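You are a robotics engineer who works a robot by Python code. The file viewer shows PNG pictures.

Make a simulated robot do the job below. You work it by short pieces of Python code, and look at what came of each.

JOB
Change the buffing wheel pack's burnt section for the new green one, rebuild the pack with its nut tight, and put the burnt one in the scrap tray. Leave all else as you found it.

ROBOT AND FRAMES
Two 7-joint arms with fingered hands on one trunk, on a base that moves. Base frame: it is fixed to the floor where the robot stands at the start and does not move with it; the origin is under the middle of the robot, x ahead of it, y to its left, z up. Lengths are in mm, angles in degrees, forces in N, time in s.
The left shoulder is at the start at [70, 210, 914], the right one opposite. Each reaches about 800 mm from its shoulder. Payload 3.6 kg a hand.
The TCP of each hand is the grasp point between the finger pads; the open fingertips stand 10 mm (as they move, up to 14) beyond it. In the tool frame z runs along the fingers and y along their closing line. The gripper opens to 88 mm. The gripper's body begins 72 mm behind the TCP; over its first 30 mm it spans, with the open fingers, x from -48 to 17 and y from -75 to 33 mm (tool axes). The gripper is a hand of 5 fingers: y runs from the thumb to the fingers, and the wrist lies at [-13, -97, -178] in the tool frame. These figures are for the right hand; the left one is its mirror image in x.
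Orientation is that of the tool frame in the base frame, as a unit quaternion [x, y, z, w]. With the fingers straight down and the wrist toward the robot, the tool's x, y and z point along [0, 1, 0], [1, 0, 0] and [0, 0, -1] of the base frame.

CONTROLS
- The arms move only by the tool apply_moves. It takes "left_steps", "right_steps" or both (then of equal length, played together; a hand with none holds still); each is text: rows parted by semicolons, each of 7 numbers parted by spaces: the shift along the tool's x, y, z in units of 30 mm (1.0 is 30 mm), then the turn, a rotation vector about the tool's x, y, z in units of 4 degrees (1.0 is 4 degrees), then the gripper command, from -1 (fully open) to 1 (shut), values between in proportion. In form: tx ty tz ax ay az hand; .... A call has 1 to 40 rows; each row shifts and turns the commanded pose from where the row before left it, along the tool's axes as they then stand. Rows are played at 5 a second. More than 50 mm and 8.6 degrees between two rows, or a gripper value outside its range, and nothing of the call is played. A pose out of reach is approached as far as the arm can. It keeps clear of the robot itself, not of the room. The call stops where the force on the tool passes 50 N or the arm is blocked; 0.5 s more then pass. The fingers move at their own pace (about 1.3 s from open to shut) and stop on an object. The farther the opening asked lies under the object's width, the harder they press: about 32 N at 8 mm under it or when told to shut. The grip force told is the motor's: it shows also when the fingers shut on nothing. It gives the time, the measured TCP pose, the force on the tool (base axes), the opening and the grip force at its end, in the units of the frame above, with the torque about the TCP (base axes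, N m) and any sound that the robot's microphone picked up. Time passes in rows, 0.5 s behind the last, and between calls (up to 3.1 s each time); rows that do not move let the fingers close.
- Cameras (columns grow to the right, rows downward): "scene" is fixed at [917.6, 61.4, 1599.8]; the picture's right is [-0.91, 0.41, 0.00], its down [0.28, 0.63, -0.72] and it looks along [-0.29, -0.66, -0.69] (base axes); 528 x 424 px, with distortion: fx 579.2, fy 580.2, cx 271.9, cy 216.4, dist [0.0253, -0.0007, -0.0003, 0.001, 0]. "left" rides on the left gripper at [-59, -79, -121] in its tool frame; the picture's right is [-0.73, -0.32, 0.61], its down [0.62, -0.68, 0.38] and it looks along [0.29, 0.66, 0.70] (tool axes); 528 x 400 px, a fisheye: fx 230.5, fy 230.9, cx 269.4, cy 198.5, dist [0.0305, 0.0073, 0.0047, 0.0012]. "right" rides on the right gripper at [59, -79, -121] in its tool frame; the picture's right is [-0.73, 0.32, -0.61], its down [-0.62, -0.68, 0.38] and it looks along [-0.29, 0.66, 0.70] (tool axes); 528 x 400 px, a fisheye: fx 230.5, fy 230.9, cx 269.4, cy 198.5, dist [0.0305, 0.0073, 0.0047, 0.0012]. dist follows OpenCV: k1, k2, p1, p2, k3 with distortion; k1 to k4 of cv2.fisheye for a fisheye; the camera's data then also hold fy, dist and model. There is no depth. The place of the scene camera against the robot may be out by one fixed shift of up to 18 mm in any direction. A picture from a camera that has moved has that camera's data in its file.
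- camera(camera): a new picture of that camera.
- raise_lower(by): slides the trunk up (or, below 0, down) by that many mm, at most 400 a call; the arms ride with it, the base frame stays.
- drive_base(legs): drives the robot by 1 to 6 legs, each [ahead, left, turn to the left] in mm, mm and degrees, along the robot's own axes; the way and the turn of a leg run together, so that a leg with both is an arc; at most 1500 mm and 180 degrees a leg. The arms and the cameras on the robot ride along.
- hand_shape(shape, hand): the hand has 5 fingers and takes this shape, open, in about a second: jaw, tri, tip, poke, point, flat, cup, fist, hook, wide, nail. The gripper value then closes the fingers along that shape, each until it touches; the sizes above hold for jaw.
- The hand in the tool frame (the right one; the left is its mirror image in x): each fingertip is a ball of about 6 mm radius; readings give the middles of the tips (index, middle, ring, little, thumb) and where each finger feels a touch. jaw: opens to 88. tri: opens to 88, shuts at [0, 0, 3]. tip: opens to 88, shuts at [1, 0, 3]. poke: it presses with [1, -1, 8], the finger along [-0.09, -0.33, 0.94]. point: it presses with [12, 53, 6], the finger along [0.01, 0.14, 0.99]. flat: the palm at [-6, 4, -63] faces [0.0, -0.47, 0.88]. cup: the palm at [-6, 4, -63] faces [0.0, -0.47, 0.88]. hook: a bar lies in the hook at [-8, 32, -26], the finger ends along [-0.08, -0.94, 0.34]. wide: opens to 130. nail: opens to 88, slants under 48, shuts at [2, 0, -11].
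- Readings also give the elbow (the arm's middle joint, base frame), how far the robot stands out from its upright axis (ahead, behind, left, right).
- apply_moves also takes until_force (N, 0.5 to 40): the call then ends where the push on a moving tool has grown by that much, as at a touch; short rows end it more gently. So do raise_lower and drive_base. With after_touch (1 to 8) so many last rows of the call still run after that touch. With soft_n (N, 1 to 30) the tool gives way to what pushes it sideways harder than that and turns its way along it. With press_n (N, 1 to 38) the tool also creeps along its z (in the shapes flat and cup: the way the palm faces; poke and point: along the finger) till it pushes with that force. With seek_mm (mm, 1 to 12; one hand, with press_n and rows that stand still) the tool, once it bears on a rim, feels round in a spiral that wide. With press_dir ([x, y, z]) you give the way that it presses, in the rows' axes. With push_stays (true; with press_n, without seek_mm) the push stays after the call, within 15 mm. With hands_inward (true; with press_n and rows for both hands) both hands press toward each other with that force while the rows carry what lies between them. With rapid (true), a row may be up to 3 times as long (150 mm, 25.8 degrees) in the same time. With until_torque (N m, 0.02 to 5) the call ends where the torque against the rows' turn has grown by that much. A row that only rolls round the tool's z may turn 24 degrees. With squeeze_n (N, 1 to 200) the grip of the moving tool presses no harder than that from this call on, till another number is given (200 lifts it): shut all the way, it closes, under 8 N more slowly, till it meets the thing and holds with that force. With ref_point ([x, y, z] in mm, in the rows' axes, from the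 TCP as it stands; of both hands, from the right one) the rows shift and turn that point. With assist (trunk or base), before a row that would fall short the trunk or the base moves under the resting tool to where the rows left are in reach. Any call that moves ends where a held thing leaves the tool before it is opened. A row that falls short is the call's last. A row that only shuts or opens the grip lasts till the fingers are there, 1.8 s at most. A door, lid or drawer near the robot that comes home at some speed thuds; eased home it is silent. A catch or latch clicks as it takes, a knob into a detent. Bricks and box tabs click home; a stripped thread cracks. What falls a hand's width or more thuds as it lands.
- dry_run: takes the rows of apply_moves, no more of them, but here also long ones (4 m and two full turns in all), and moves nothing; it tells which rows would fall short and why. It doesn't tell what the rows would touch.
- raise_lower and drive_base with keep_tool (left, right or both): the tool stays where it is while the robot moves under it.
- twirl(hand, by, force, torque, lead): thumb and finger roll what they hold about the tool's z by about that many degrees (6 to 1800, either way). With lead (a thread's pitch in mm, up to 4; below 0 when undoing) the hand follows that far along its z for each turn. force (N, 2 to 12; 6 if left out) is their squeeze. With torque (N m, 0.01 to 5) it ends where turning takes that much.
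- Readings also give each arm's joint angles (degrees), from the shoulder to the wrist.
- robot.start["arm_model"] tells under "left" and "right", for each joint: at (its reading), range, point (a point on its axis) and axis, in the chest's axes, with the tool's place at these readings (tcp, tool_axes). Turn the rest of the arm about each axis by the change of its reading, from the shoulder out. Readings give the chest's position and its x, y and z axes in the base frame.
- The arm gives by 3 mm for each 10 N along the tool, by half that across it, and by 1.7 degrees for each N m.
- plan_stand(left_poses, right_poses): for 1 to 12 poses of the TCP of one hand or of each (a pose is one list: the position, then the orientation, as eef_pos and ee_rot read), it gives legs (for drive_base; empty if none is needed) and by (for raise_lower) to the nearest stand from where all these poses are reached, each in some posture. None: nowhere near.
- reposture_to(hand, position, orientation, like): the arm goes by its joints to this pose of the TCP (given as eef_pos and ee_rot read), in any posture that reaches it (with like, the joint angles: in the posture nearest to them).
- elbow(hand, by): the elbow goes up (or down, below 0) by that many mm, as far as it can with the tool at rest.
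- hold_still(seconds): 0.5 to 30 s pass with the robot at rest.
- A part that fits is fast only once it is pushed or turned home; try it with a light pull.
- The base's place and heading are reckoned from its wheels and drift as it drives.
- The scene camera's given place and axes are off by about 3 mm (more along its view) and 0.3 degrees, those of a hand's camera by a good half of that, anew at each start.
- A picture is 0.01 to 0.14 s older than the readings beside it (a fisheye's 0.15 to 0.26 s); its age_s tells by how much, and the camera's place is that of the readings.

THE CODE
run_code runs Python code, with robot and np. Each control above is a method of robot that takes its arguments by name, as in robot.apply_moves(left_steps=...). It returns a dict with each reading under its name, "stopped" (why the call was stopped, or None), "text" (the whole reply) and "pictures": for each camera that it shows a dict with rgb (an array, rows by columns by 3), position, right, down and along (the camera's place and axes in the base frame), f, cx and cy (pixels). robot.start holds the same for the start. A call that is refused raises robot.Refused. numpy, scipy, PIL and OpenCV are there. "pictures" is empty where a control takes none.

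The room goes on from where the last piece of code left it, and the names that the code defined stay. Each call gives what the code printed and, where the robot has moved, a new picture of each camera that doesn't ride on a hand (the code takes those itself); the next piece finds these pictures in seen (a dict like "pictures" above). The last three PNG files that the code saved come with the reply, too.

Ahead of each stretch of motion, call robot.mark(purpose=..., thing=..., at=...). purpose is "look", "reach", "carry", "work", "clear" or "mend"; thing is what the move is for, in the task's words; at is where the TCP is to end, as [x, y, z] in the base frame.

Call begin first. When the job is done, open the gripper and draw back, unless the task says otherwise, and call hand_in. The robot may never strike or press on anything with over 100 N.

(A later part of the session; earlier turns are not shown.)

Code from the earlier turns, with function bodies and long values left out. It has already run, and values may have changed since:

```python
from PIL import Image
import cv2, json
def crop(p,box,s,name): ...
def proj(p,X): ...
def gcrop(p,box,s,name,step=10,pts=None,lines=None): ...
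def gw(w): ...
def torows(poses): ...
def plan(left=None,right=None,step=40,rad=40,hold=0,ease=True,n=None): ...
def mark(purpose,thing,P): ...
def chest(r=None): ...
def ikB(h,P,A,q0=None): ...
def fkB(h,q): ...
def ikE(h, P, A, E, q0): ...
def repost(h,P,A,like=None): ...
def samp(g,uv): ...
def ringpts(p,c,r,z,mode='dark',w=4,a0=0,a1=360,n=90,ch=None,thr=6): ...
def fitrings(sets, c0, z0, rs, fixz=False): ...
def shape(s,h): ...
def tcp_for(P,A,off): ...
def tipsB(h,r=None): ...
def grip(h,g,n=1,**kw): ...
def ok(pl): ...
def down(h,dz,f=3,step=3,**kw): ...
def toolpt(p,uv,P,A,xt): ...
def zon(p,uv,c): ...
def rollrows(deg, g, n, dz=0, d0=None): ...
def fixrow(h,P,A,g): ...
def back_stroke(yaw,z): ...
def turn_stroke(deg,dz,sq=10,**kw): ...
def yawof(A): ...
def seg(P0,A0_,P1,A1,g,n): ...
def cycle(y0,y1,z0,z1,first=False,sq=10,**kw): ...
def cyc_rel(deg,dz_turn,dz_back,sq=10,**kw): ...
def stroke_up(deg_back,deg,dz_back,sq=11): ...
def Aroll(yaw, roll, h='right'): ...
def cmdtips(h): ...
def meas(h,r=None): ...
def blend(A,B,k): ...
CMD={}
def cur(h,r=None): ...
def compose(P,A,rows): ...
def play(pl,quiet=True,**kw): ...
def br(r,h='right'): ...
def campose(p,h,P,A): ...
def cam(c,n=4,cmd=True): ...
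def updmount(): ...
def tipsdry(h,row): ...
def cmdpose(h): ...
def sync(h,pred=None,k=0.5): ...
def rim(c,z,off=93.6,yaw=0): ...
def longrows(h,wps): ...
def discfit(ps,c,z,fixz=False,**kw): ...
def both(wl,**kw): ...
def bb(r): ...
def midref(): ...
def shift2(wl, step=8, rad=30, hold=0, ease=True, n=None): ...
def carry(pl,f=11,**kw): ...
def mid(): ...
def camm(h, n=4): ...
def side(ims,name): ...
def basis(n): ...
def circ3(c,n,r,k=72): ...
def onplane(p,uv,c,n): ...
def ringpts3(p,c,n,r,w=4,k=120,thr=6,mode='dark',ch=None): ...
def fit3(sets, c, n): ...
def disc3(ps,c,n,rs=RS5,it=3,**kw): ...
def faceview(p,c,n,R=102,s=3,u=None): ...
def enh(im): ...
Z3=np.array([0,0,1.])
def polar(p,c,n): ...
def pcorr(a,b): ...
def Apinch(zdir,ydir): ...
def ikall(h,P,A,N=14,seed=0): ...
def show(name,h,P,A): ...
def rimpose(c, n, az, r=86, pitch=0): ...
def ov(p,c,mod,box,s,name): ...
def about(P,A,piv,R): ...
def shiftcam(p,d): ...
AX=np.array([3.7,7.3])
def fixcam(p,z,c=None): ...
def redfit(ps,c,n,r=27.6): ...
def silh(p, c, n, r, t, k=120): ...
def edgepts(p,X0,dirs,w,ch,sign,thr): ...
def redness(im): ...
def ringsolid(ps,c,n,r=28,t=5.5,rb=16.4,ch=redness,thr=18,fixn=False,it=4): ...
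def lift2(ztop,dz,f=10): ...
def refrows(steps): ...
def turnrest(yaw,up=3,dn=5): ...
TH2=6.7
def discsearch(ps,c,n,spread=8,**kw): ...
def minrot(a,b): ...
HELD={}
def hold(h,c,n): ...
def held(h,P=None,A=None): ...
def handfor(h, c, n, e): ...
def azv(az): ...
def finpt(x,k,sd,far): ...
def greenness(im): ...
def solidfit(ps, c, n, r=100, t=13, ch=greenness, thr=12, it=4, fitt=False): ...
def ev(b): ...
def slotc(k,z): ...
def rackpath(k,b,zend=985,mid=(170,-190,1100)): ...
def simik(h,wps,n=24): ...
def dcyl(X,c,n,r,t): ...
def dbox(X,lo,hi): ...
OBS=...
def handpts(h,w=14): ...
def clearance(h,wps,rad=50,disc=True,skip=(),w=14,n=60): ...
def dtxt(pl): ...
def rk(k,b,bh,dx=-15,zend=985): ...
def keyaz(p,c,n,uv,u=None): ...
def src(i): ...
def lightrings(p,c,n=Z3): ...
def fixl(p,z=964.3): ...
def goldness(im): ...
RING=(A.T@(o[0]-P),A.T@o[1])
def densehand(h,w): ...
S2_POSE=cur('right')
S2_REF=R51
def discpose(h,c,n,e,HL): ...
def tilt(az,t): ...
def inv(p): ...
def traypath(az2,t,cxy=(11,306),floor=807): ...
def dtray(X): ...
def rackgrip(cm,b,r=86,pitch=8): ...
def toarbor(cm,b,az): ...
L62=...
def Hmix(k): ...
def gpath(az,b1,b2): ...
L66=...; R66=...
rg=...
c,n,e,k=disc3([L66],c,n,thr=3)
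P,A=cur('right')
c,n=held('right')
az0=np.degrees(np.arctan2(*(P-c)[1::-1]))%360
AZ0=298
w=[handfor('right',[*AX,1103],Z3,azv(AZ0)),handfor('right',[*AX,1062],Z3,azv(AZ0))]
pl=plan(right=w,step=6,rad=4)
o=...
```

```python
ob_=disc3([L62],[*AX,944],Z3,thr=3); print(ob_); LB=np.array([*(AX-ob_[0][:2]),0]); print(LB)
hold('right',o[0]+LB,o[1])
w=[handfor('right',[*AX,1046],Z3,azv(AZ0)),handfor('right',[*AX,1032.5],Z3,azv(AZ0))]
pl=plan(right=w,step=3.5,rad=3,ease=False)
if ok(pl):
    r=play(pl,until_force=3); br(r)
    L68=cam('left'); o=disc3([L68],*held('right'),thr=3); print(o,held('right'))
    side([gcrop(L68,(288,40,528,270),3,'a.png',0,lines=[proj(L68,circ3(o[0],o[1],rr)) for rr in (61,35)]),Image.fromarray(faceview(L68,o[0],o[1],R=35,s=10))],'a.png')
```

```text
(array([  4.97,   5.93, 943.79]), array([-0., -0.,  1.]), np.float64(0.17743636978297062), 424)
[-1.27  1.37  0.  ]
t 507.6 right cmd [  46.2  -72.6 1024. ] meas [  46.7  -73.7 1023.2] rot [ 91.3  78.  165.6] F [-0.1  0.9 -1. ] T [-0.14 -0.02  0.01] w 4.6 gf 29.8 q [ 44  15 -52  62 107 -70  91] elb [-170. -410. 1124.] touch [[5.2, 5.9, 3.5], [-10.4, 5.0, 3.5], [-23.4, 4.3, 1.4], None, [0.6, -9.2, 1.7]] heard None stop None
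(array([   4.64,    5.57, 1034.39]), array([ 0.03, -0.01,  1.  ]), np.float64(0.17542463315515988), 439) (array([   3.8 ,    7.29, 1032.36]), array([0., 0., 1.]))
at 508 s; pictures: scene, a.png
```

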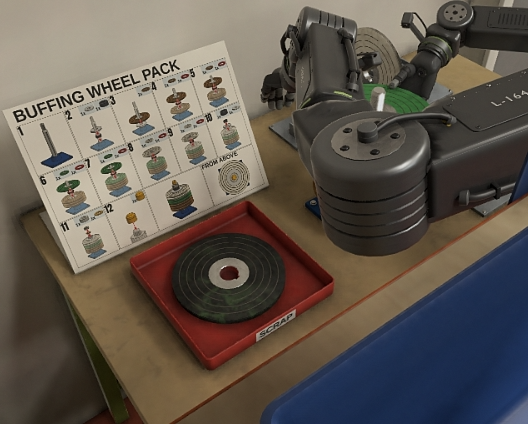

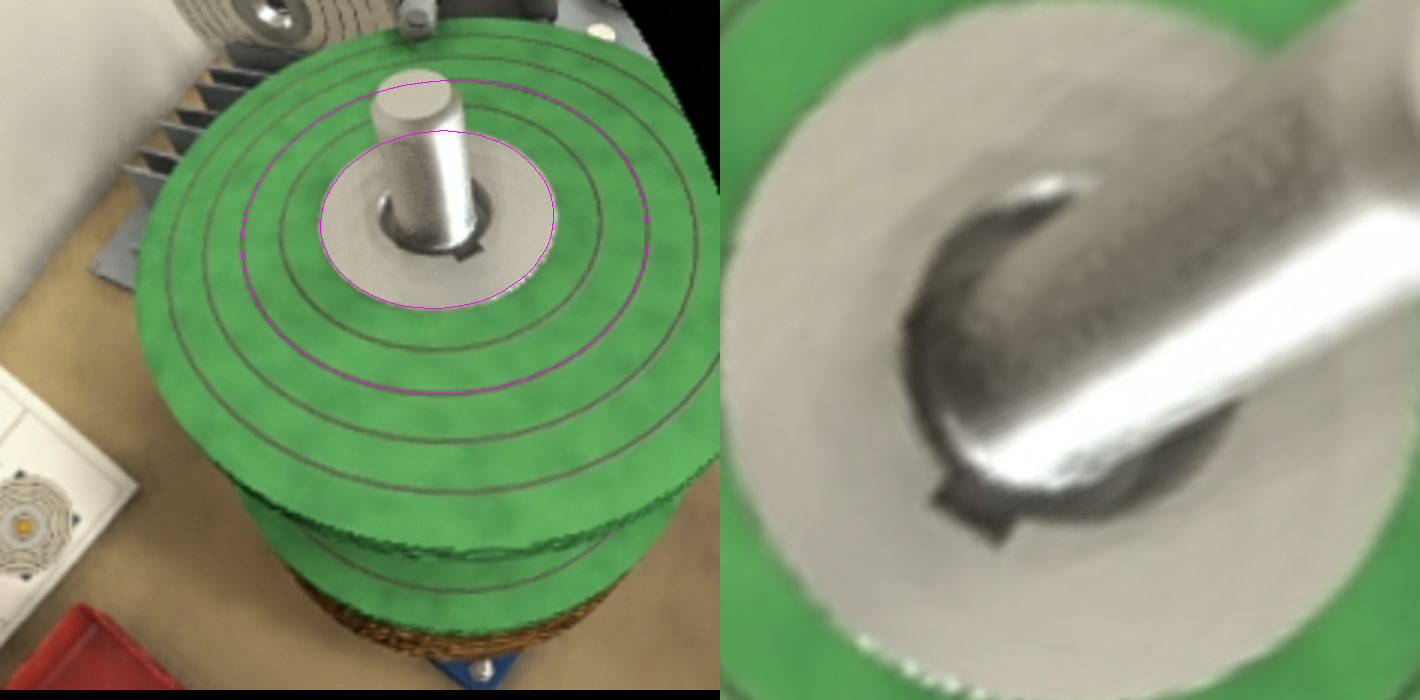

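```python
def keyangle(p,c,n,show=None):
    # azimuth of the keyway: the darkest 26-degree sector on the hub just outside the bore
    u,v,n=basis(n); g=p['rgb'].astype(float).mean(2); a=np.arange(0,360,0.5); e=np.cos(np.radians(a))[:,None]*u+np.sin(np.radians(a))[:,None]*v
    s=np.mean([samp(g,proj(p,c+r_*e)) for r_ in (18.2,18.8,19.4)],0); ref=np.mean([samp(g,proj(p,c+r_*e)) for r_ in (23.5,25)],0); d=abs(s-ref)
    k=np.convolve(np.r_[d,d,d],np.ones(50)/50,'same')[720:1440]; k[(a<120)|(a>240)]=0; i=k.argmax(); j=np.arange(i-40,i+41); dd=d[j]; m=dd>0.5*np.percentile(dd,80)
    return a[j][m].min(),a[j][m].max(),(a[j][m].min()+a[j][m].max())/2
print(keyangle(L68,o[0],o[1]))
mark('work','green section',rimpose([*AX,1027],Z3,250)[0])
r=grip('right',gw(38)); br(r)
L69=cam('left'); o=disc3([L69],o[0],o[1],thr=3); print(o,keyangle(L69,o[0],o[1]))
c,n=o[0]+LB,o[1]; AZ1=252
w=[(*rimpose(c-TH2*n,n,a_,r=88,pitch=9),gw(38)) for a_ in (284,268)]+[(*rimpose(c-TH2*n,n,AZ1,r=85,pitch=9),gw(34))]
pl=plan(right=w,step=30,rad=20); print(simik('right',w,8)[-1])
if ok(pl) and abs(o[0][2]-1034)<2.5:
    r=play(pl); br(r)
    L70=cam('left'); R70=cam('right'); o=disc3([L70],o[0],o[1],thr=3); print(o,keyangle(L70,o[0],o[1]))
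    side([crop(L70,(288,20,528,270),3,'a.png'),crop(R70,(100,130,400,400),2.6,'a.png')],'a.png')
```

```text
(np.float64(136.0), np.float64(162.5), np.float64(149.25))
t 509.3 right cmd [  46.2  -72.8 1023.7] meas [  46.6  -73.7 1023.6] rot [ 91.7  77.7 166.2] F [-0.1  0.3 -0.5] T [ 0.01  0.01 -0.01] w 37.7 gf 0.0 q [ 44  15 -52  61 107 -70  91] elb [-170. -410. 1124.] touch None heard None stop None
(array([   4.71,    5.93, 1033.9 ]), array([ 0.03, -0.  ,  1.  ]), np.float64(0.17439572338655296), 437) (np.float64(136.0), np.float64(162.5), np.float64(149.25))
(array([ 19,  28, -48, 109,  60, -43, 152]), 0, 20, array([-283., -475., 1070.]))
t 513.3 right cmd [ -23.6  -76.3 1027.3] meas [ -23.4  -76.4 1028.4] rot [  83.2   81.4 -168.8] F [ 0.3 -0.9  0. ] T [-0.01  0.    0.01] w 34.6 gf 0.0 q [ 26  32 -57 110  60 -37 159] elb [-260. -495. 1091.] touch None heard None stop None
(array([   4.74,    6.05, 1033.83]), array([ 0.03, -0.  ,  1.  ]), np.float64(0.17641543443151164), 438) (np.float64(136.5), np.float64(162.5), np.float64(149.5))
at 514 s; pictures: scene, a.png
```

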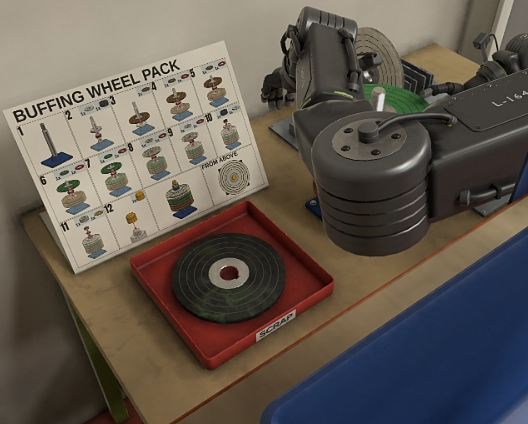

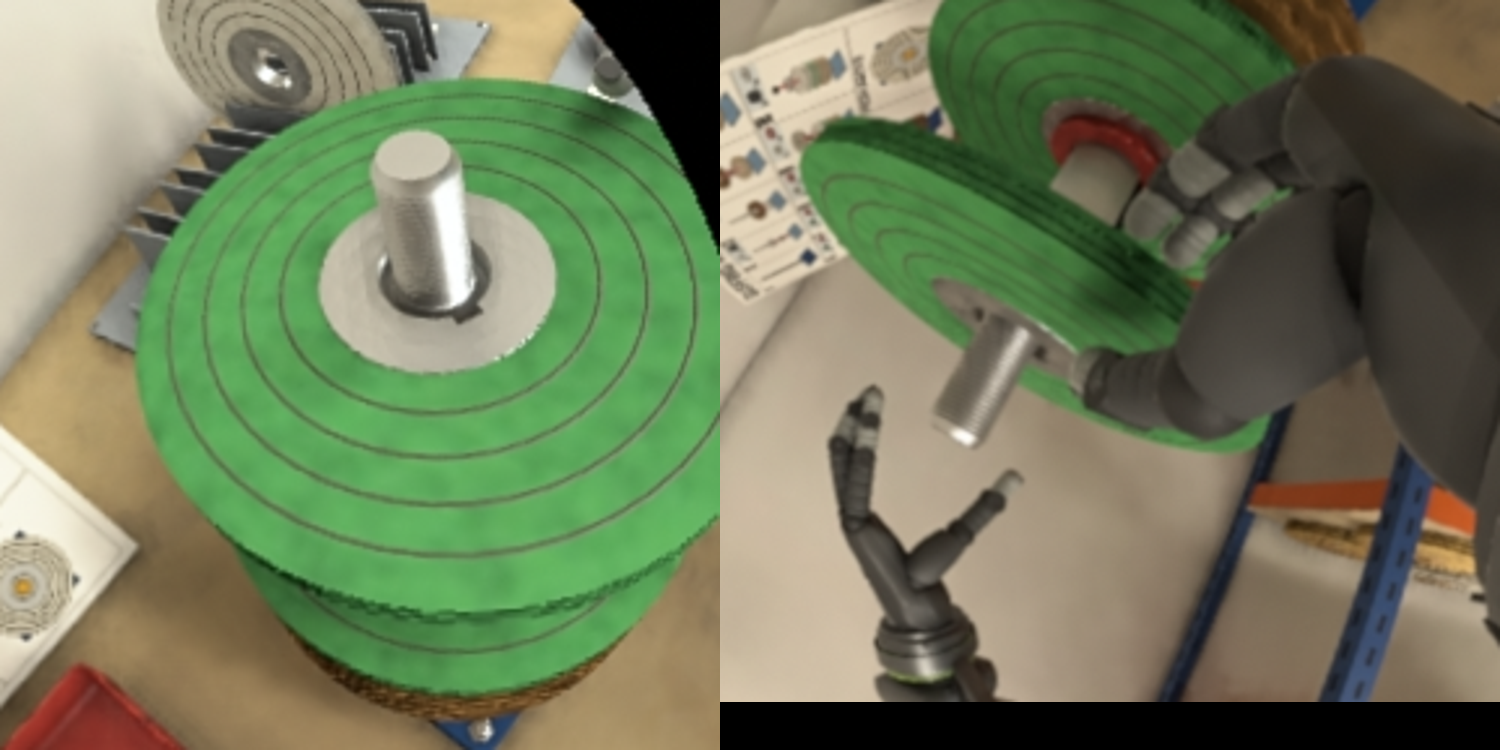

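```python
r=grip('right',1,squeeze_n=30); br(r)
L71=cam('left',2); o=disc3([L71],o[0],o[1],thr=3); ka=keyangle(L71,o[0],o[1]); print(o,ka)
Hc=hold('right',o[0]+LB,o[1]); print(Hc)
def freehang(H,nH):
    nH=np.array(nH)/np.linalg.norm(nH); R=minrot(H[1],nH); piv=np.array([0,-2,2.]); return (piv+R@(H[0]-piv),nH)
P,A=cur('right'); az_=np.degrees(np.arctan2(*(P[:2]-AX)[::-1]))%360; print(az_)
HELD['right']=freehang(Hc,[0.04,-0.98,0.2])
da=180-ka[2]; AZ2=az_+da
w=[handfor('right',[*AX,1035.5],Z3,azv(a_)) for a_ in np.linspace(az_+2,AZ2,6)]
pl=plan(right=w,step=16,rad=10)
mark('work','green section',w[-1][0])
if ok(pl):
    r=play(pl); br(r)
    L72=cam('left'); o=disc3([L72],*held('right'),thr=3); ka=keyangle(L72,o[0],o[1]); print(o,ka)
    side([crop(L72,(288,20,528,270),2.8,'a.png'),Image.fromarray(faceview(L72,o[0],o[1],R=35,s=10))],'a.png')
```

```text
t 517.3 right cmd [ -23.9  -76.3 1027.2] meas [ -23.6  -75.9 1027.5] rot [  82.7   81.8 -169.3] F [0.1 0.1 0. ] T [-0.11 -0.08 -0.06] w 7.7 gf 29.9 q [ 26  32 -57 109  59 -37 159] elb [-260. -495. 1091.] touch [[4.3, 6.6, 3.6], [-10.2, 5.2, 4.0], [-22.8, 3.0, 0.1], None, [1.0, -7.9, 0.8]] heard None stop None
(array([   7.43,    5.13, 1034.3 ]), array([0.1 , 0.01, 1.  ]), np.float64(0.5233846299387253), 311) (np.float64(100.0), np.float64(140.0), np.float64(120.0))
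(array([ 2.8 ,  6.16, 88.14]), array([ 0.06, -0.98,  0.18]))
251.73750197983628
DRY: right hand would fall short: row 20, 21, 22, 23 (row 20: joint 6 at its end (1 is at the shoulder); short by 3.0 mm and 2.0 degrees; no clear posture reaches the last pose from here; it does with the base 100.0 mm ahead and 0.0 to the left; it does with the tool turned by [-14.0, 15.0, -22.0] degrees about the base axes; with assist the robot looks for a place from which the rows are in reach)
at 518 s; pictures: scene
```

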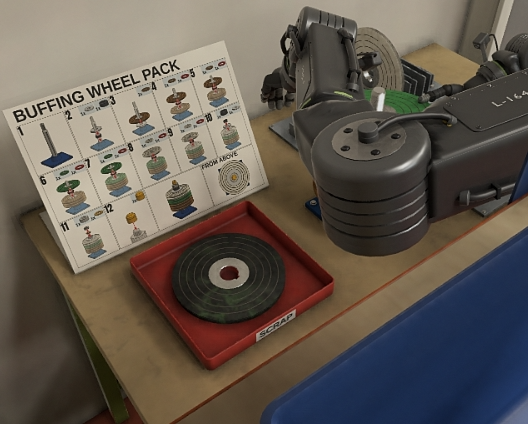

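```python
L71=cam('left'); o=discsearch([L71],np.array([4.7,6,1034]),np.array([0.08,0,1]),spread=4,thr=3); ka=keyangle(L71,o[0],o[1]); print(o,ka)
side([gcrop(L71,(288,20,528,270),2.8,'a.png',0,lines=[proj(L71,circ3(o[0],o[1],rr)) for rr in (87,61,35)]),Image.fromarray(faceview(L71,o[0],o[1],R=35,s=10))],'a.png')
Hc=hold('right',o[0]+LB,o[1]); print(Hc)
```

```text
(array([   6.47,    5.68, 1032.54]), array([ 0.16, -0.02,  0.99]), np.float64(0.17515371044811445), 428) (np.float64(134.5), np.float64(168.0), np.float64(151.25))
(array([ 1.76,  7.96, 88.1 ]), array([ 0.13, -0.98,  0.18]))
at 520 s; pictures: a.png
```

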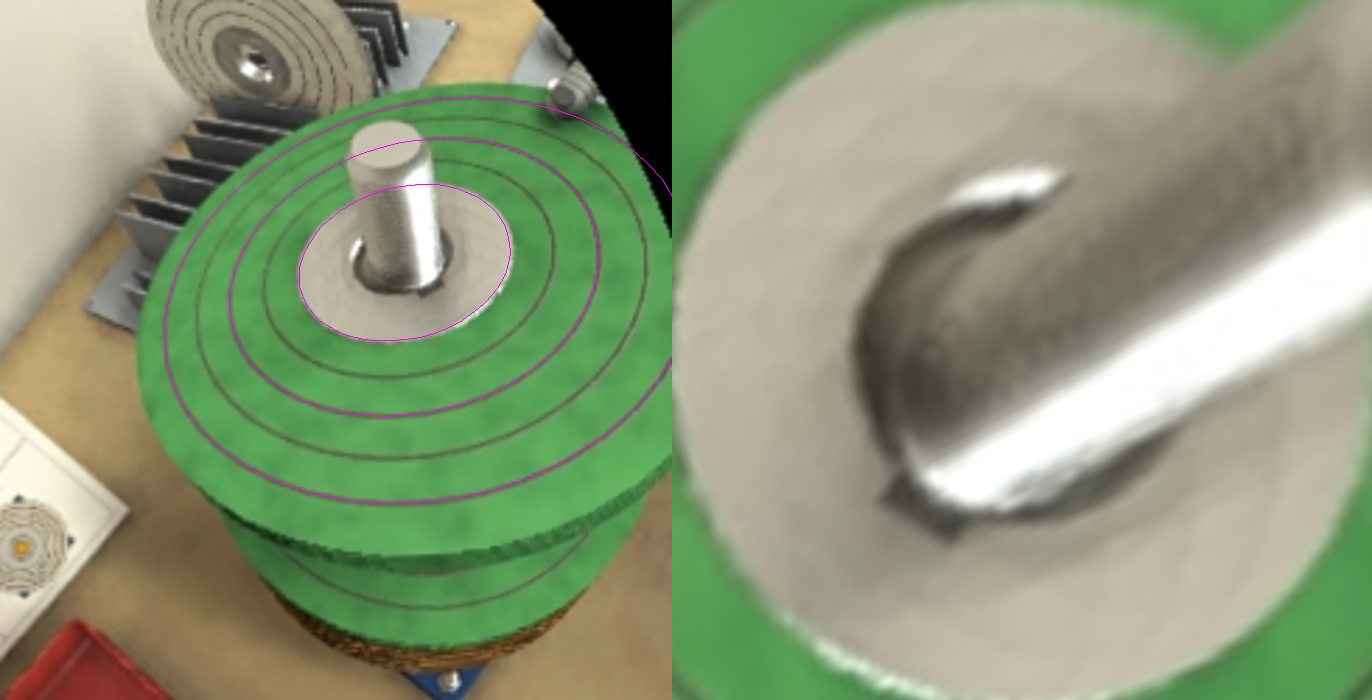

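```python
HELD['right']=freehang(Hc,[0.135,-0.97,0.195])
AZ2=az_+31
w=[handfor('right',[*AX,1035.5],Z3,azv(a_)) for a_ in np.linspace(az_+1,AZ2,6)]
pl=plan(right=w,step=16,rad=10)
mark('work','green section',w[-1][0])
if ok(pl):
    r=play(pl); br(r)
    L72=cam('left'); o=discsearch([L72],*held('right'),spread=3,thr=3); ka=keyangle(L72,o[0],o[1]); print(o,ka)
    side([crop(L72,(288,20,528,270),2.8,'a.png'),Image.fromarray(faceview(L72,o[0],o[1],R=35,s=10))],'a.png')
```

```text
t 523.5 right cmd [  23.2  -78.8 1027.2] meas [  22.5  -78.2 1026.1] rot [ 68.4  76.6 144.6] F [-0.8  0.5  0.7] T [-0.18 -0.02 -0.02] w 5.1 gf 29.5 q [ 44  24 -60  75 110 -58  93] elb [-186. -451. 1128.] touch [[5.2, 6.5, 3.4], [-8.4, 5.2, 5.6], [-22.4, 2.7, 0.9], None, [0.1, -9.3, 1.3]] heard None stop None
(array([   4.93,    5.79, 1035.29]), array([-0.01,  0.  ,  1.  ]), np.float64(0.1724972335394952), 436) (np.float64(167.5), np.float64(193.5), np.float64(180.5))
at 524 s; pictures: scene, a.png
```

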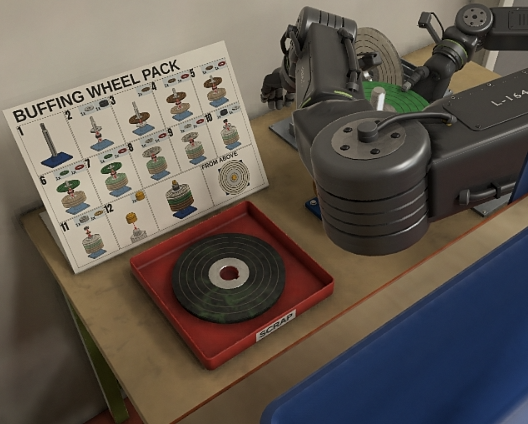

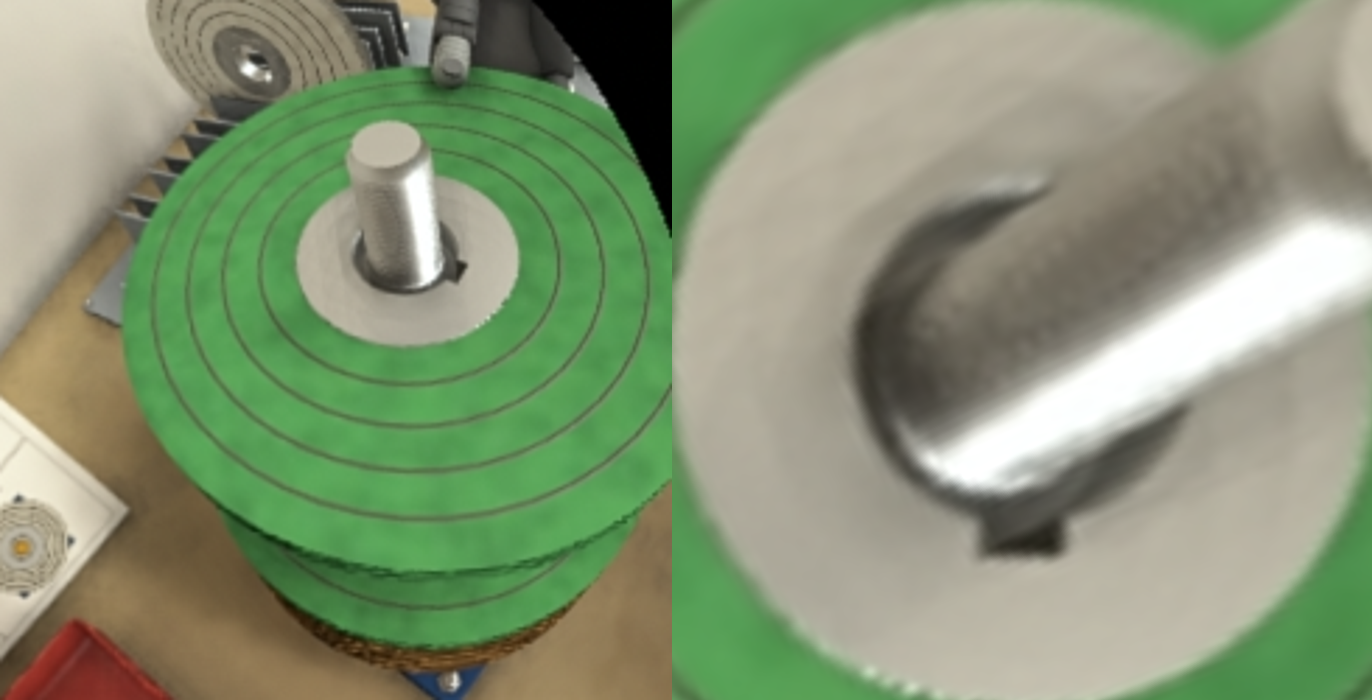

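```python
hold('right',o[0]+LB,o[1])
mark('carry','green section',handfor('right',[*AX,1000],Z3,azv(AZ2))[0])
w=[handfor('right',[*AX,1030],Z3,azv(AZ2-0.3)),handfor('right',[*AX,1000],Z3,azv(AZ2-0.3))]
pl=plan(right=w,step=3,rad=2,ease=False)
if ok(pl):
    r=play(pl,until_force=4); br(r)
    L73=cam('left'); R73=cam('right'); o=discsearch([L73],*held('right'),spread=4,thr=3); print(o,held('right'))
    side([crop(L73,(288,40,528,290),2.8,'a.png'),crop(R73,(100,110,400,380),2.6,'a.png')],'a.png')
```

```text
t 527.2 right cmd [ 22.6 -78.6 991.2] meas [ 23.7 -79.6 990.8] rot [ 71.   76.5 147.7] F [ 0.6  2.4 -0.9] T [-0.15 -0.05  0.01] w 4.2 gf 29.9 q [ 41  21 -59  68 111 -59  86] elb [-191. -438. 1118.] touch [[4.7, 5.6, 4.5], [-9.3, 3.9, 4.3], [-23.8, 1.3, 1.0], None, [-1.3, -10.3, 0.4]] heard None stop None
(array([   4.62,    5.46, 1000.31]), array([-0.02, -0.  ,  1.  ]), np.float64(0.17059487250459426), 435) (array([  3.61,   7.45, 999.95]), array([-0.,  0.,  1.]))
at 528 s; pictures: scene, a.png
```

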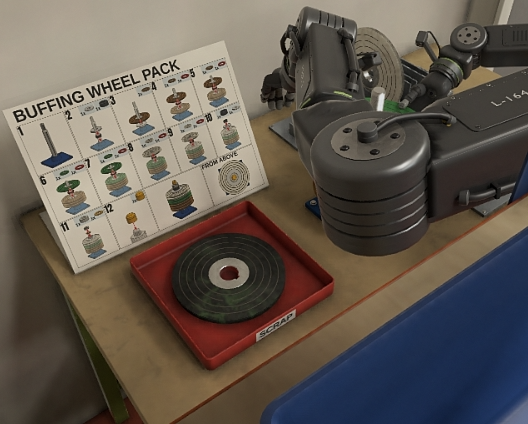

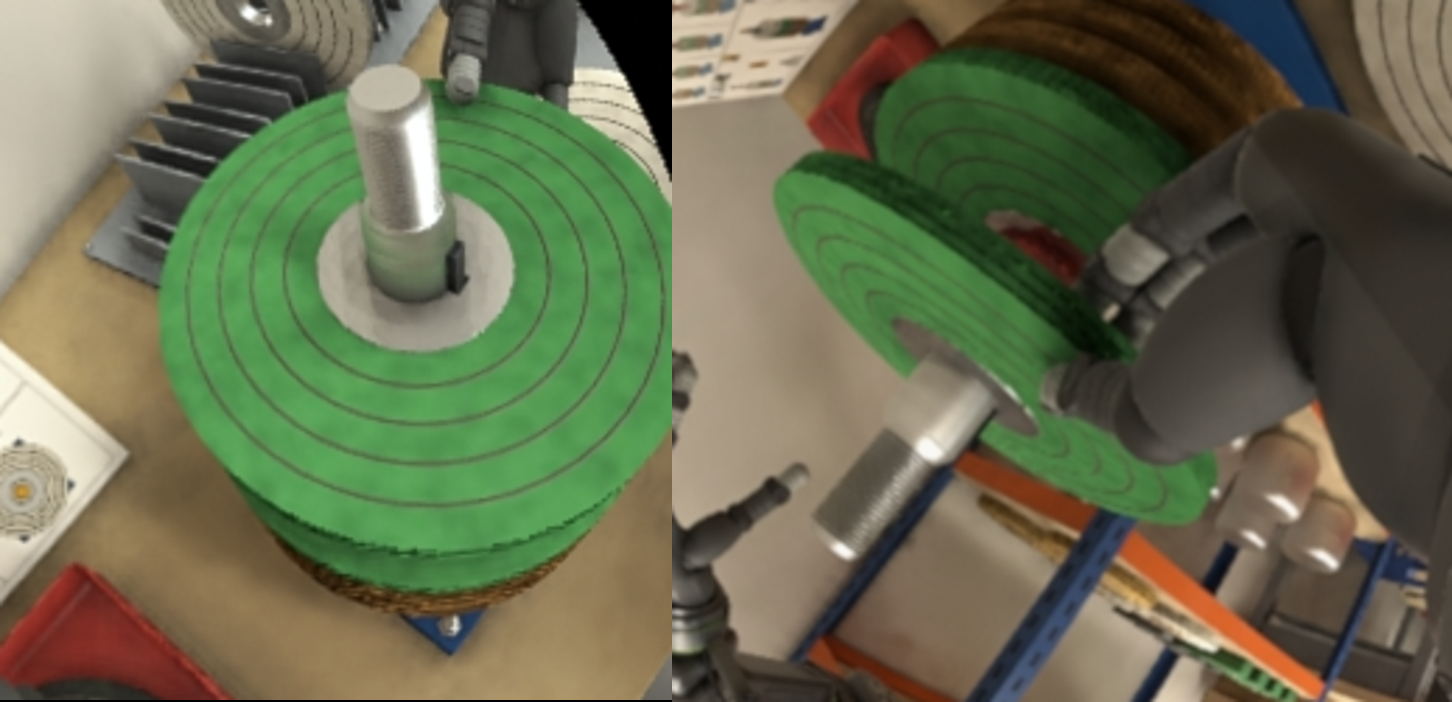

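```python
P,A=cur('right'); e=azv(AZ2)
mark('clear','green section',P+e*45)
g=gw(21)
rows=[[0]*6+[g]]+torows([(P,A,g),(P+e*8+[0,0,-1],A,g),(P+e*20+[0,0,-4],A,g),(P+e*42+[0,0,-4],A,g)])
r=play({'right':rows}); br(r)
L74=cam('left'); o=discsearch([L74],np.array([4.8,6,964.]),Z3,spread=4,thr=3); print(o)
crop(L74,(288,40,528,290),3,'a.png')
Ps2,As2=S2_POSE; P,A=cur('right')
w=[(np.array([45,-260,985.]),blend(A,As2,.4),gw(50)),(Ps2+[0,-10,110],As2,-1),(Ps2+[0,-8,42],As2,-1)]
print(dtxt(plan(right=w,step=45)),clearance('right',w,disc=False,w=88,skip=('bench',)),simik('right',w,12)[-1])
```

```text
t 530.5 right cmd [  31.8 -119.4  987.4] meas [  31.7 -119.7  987.1] rot [ 71.3  76.3 148. ] F [0.2 0.9 0.4] T [ 0.01 -0.01  0.01] w 21.0 gf 0.1 q [ 40  24 -56  66 114 -63  82] elb [-197. -452. 1121.] touch None heard None stop None
(array([  4.83,   6.52, 963.71]), array([-0., -0.,  1.]), np.float64(0.17554518707220623), 438)
every row is in reach {('hand', 'pack'): (12, np.float64(0.0)), ('hand', 'W1'): (29, np.float64(0.22))} (array([ 13,  39, -11,  59, 105, -47, -23]), 0, 34, array([-311., -541., 1101.]))
at 533 s; pictures: scene, a.png
```

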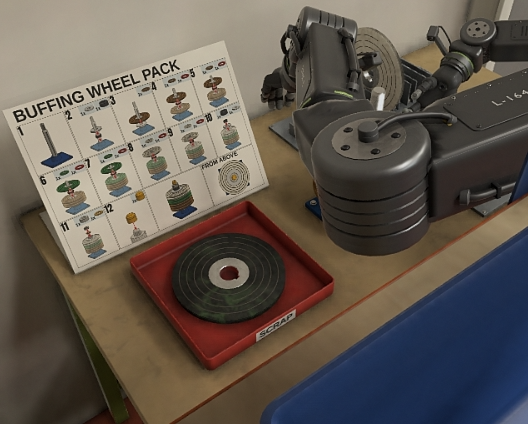

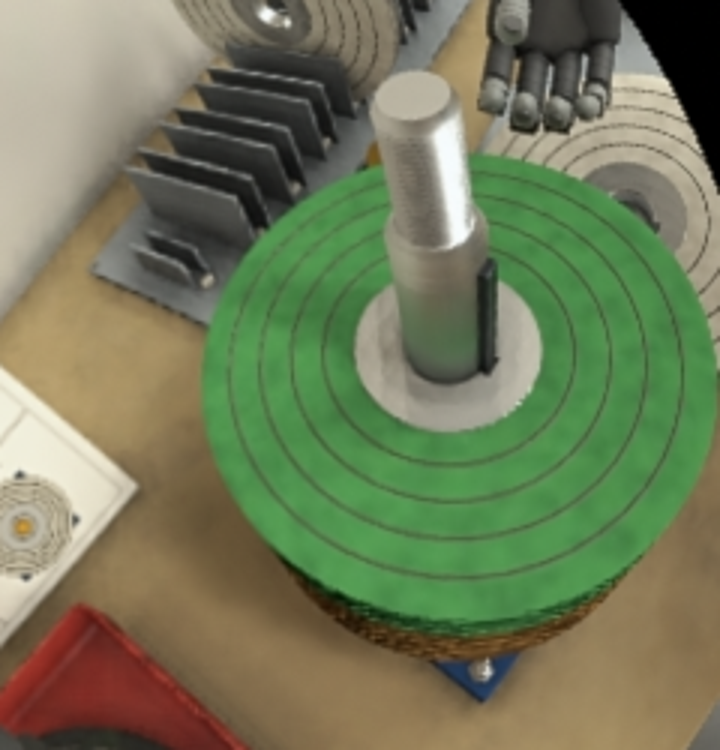

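```python
OBS['pack']=lambda X:dcyl(X,(*AX,(964+840)/2),Z3,100,964-840)
mark('reach','red spacer',Ps2)
w=[(np.array([45,-260,995.]),blend(A,As2,.4),gw(50)),(Ps2+[0,-10,110],As2,-1),(Ps2+[0,-8,42],As2,-1)]
pl=plan(right=w,step=45,rad=60)
if ok(pl):
    r=play(pl); br(r); shape('tip','right'); sync('right',CMD['right'])
    R75=cam('right'); o=ringsolid([R75],Ps2+As2@RING[0],Z3,fixn=True); print(o,ringsolid([S2_REF],Ps2+As2@RING[0],Z3,fixn=True),Ps2+As2@RING[0])
    gcrop(R75,(150,170,330,350),5,'a.png',0,lines=[proj(R75,circ3(Ps2+As2@RING[0],Z3,rr)) for rr in (28,16.4)])
```

```text
t 536.5 right cmd [  61.5 -484.1  881.5] meas [  61.9 -484.4  880.4] rot [-5.9  0.1 48.1] F [-0.4 -0.3 -0.8] T [ 0.02 -0.    0.03] w 81.9 gf 0.1 q [ 14  46 -24  62 118 -40 -24] elb [-312. -567. 1113.] touch None heard None stop None
[[-0.2, 48.7, 1.7], [-8.1, -3.5, -38.0], [-21.3, -5.3, -44.0], [-31.8, -7.7, -46.8], [0.4, -50.3, 1.0]] 76.5
(array([  68.15, -469.81,  831.92]), array([-0., -0.,  1.]), np.float64(0.16), 35) (array([  66.4 , -469.98,  834.35]), array([0., 0., 1.]), np.float64(0.15), 62) [  61.02 -473.98  838.59]
at 538 s; pictures: scene, a.png
```

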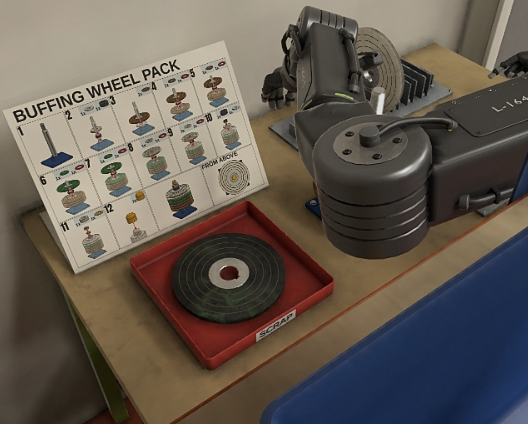

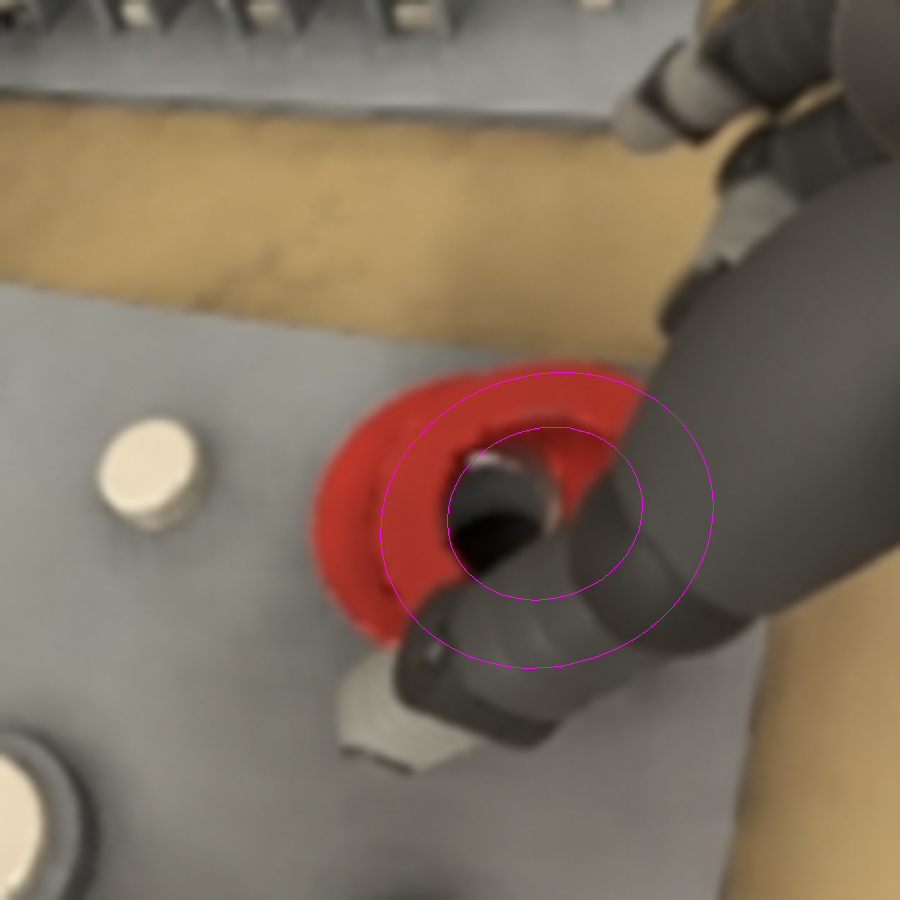

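```python
r=play(plan(right=[(Ps2+[0.5,0,10],As2,gw(72)),(Ps2+[0.5,0,0],As2,gw(70))],step=12,rad=8)); br(r)
R76=cam('right')
side([gcrop(p,(170,170,330,330),4.4,'a.png',10,lines=[proj(p,circ3(Ps2+As2@RING[0],Z3,rr)) for rr in (28,16.4)]) for p in (S2_REF,R76)],'a.png')
def pshift(p,q,box):
    a=p['rgb'][box[1]:box[3],box[0]:box[2]].astype(np.float32); b=q['rgb'][box[1]:box[3],box[0]:box[2]].astype(np.float32)
    a=a[...,0]-a[...,1]; b=b[...,0]-b[...,1]; M=np.eye(2,3,dtype=np.float32)
    cc,M=cv2.findTransformECC(a,b,M,cv2.MOTION_TRANSLATION,(3,100,1e-5),None,3); return M[:,2],cc
print(pshift(S2_REF,R76,(195,200,265,275)))
```

```text
t 541.9 right cmd [  62.1 -475.6  839.4] meas [  62.4 -476.6  840.1] rot [-6.   0.2 48. ] F [-0.1  0.  -0.4] T [-0.02  0.   -0.05] w 68.8 gf 0.0 q [ 17  39 -23  50 118 -43 -33] elb [-294. -540. 1098.] touch None heard None stop None
(array([-0.86, -0.66], dtype=float32), 0.997514873297064)
at 542 s; pictures: scene, a.png
```

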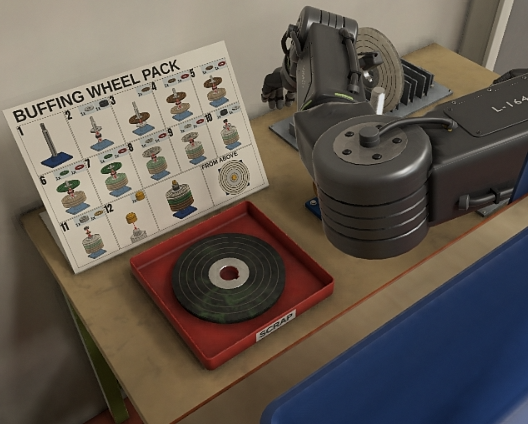

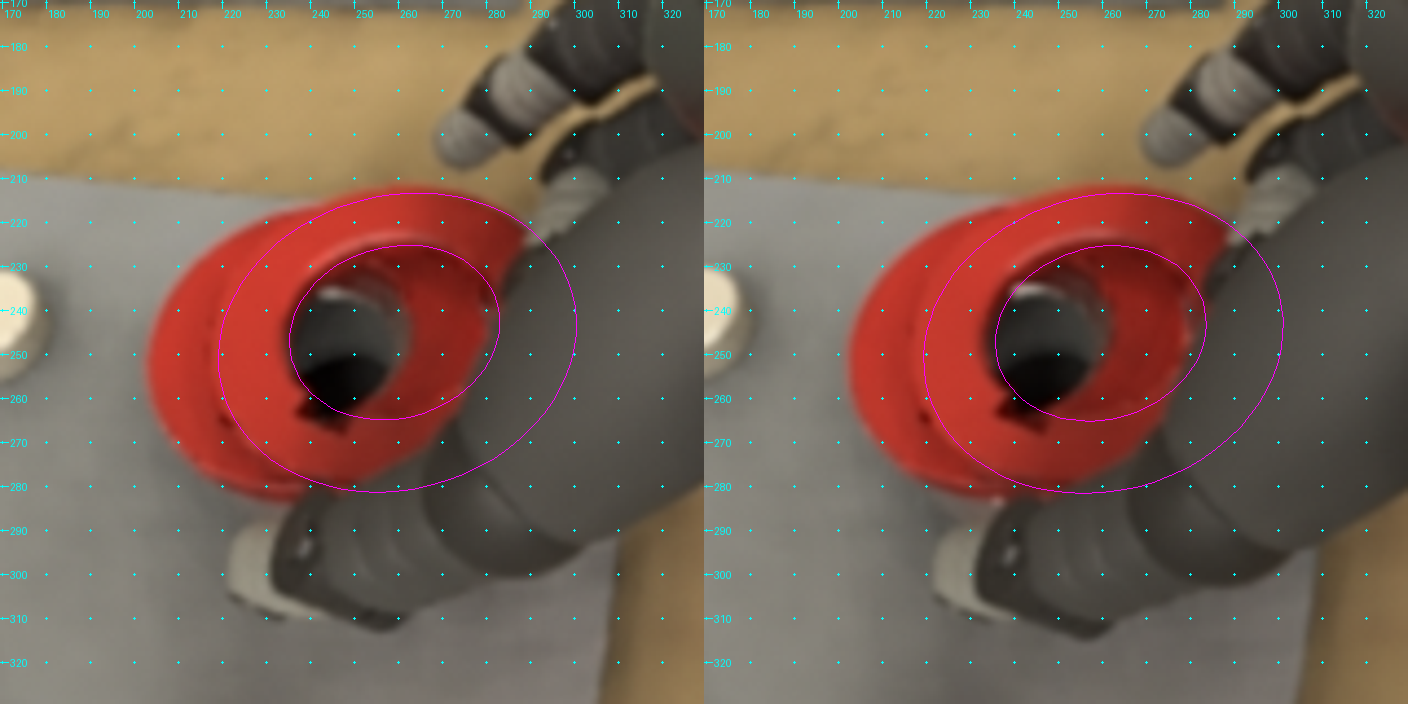

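```python
r=grip('right',gw(36),squeeze_n=7); br(r); print(r['right_fingertips'])
P,A=cur('right'); mark('carry','red spacer',[4,5,978])
r=play(plan(right=[(P+[0,0,22],A)],step=7)); br(r)
R77=cam('right'); crop(R77,(170,170,330,330),5,'a.png')
A10_=Aroll(10,48); Pt=np.array([*AX,1096])-A10_@RING[0]
w=[(P+[0,0,110],A),([20,-220,1085],blend(A,A10_,.6)),(Pt+[2,-55,14],A10_),(Pt+[0,0,8],A10_),(Pt,A10_)]
pl=plan(right=w,rad=50,step=34); print(dtxt(pl),clearance('right',w,rad=50,disc=False,w=56,skip=('bench',)),simik('right',w+[(Pt-[0,0,120],A10_)],24)[-1])
```

```text
t 545.6 right cmd [  61.9 -475.8  839.5] meas [  62.5 -476.2  840.2] rot [-6.   0.2 48. ] F [0.1 0.  0. ] T [ 0.03 -0.01 -0.03] w 49.8 gf 7.0 q [ 17  39 -23  50 118 -43 -33] elb [-294. -540. 1098.] touch [[0.3, 26.1, 2.6], None, None, None, [-0.5, -28.8, 1.9]] heard None stop None
[[0.3, 30.3, 2.9], [-6.9, -3.1, -44.9], [-21.6, -5.8, -50.3], [-29.4, -6.6, -55.7], [-0.4, -32.8, 1.6]]
t 547.3 right cmd [  61.8 -475.7  861.5] meas [  62.  -475.4  861.4] rot [-6.1  0.2 48. ] F [0.3 0.1 0.4] T [-0.02  0.01 -0.02] w 49.8 gf 7.0 q [ 16  44 -26  58 119 -40 -28] elb [-308. -556. 1108.] touch [[0.4, 25.7, 2.9], None, None, None, [0.1, -29.3, 1.8]] heard None stop None
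every row is in reach {('hand', 'arbor'): (24, np.float64(1.0))} (array([ 38,  16, -68,  93,  24, -38,  81]), 0, 39, array([-201., -409., 1089.]))
at 548 s; pictures: scene, a.png
```

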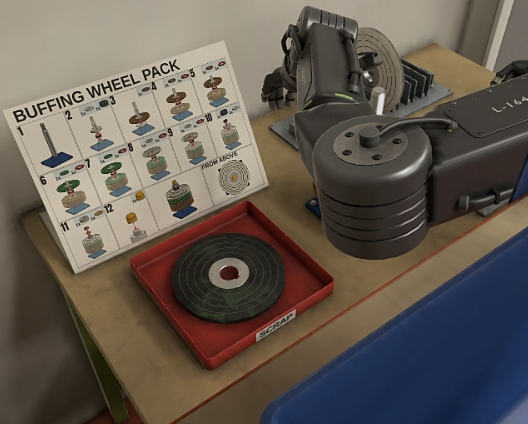

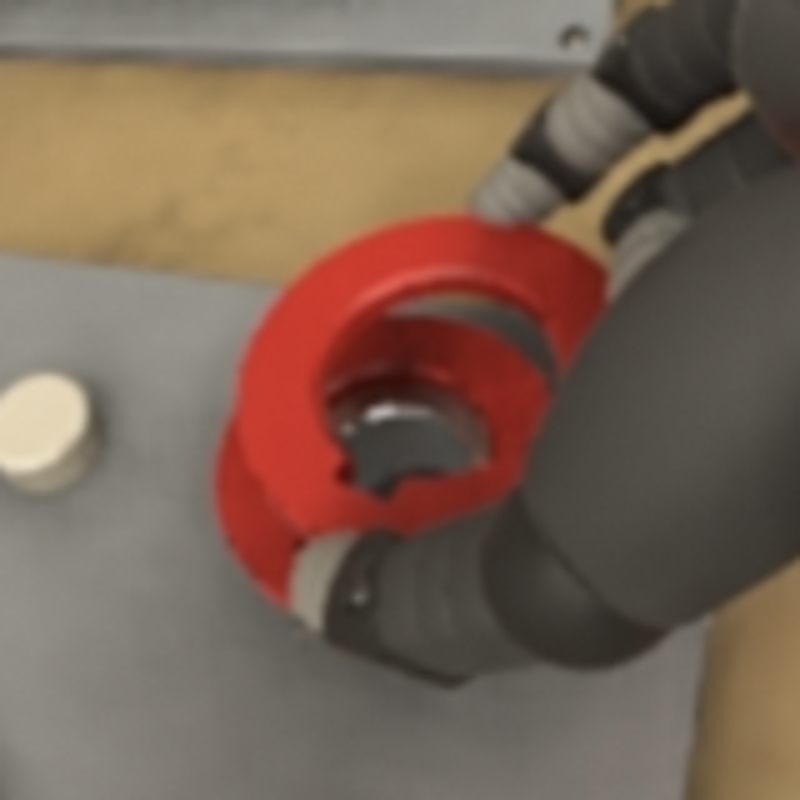

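```python
if ok(pl):
    r=play(pl); br(r)
    L78=cam('left'); R78=cam('right')
    def fixg(p,z):
        cc,n,e,k=disc3([p],[*AX,z],Z3,thr=3); print('  bias',(cc-[*AX,z]).round(1),round(e,2),k); return shiftcam(p,np.array([*AX,z])-cc)
    Lc,Rc_=fixg(L78,964),fixg(R78,964)
    o=ringsolid([Lc,Rc_],[*AX,1096],Z3); print(o,ringsolid([Rc_],[*AX,1096],Z3),ringsolid([Lc],[*AX,1096],Z3))
    side([gcrop(Lc,(370,20,490,150),5.5,'a.png',0,lines=[proj(Lc,circ3(o[0],o[1],rr)) for rr in (28,16.4)]),gcrop(Rc_,(190,190,320,320),5.5,'a.png',0,lines=[proj(Rc_,circ3(o[0],o[1],rr)) for rr in (28,16.4)])],'a.png')
    side([Image.fromarray(faceview(p,o[0],o[1],R=32,s=10)) for p in (Lc,Rc_)],'b.png')
```

```text
t 555.3 right cmd [   4.8    5.7 1097. ] meas [   4.     5.5 1098.2] rot [10.   0.1 47.9] F [ 0.7 -0.7 -0.6] T [ 0.02 -0.01  0.02] w 50.5 gf 6.8 q [ 43  14 -57 108  31 -60  79] elb [-178. -402. 1100.] touch [[0.2, 27.2, 2.7], None, None, None, [-0.5, -28.2, 3.0]] heard None stop None
  bias [ 1.1 -1.  -0.3] 0.18 442
  bias [0.3 1.3 0.5] 0.18 336
(array([   2.47,    7.22, 1096.56]), array([-0.02, -0.  ,  1.  ]), np.float64(0.25), 261) (array([   2.77,    7.75, 1095.31]), array([-0.01, -0.04,  1.  ]), np.float64(0.11), 90) (array([   3.36,    6.37, 1095.77]), array([-0.02,  0.01,  1.  ]), np.float64(0.15), 170)
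at 556 s; pictures: scene, a.png, b.png
```

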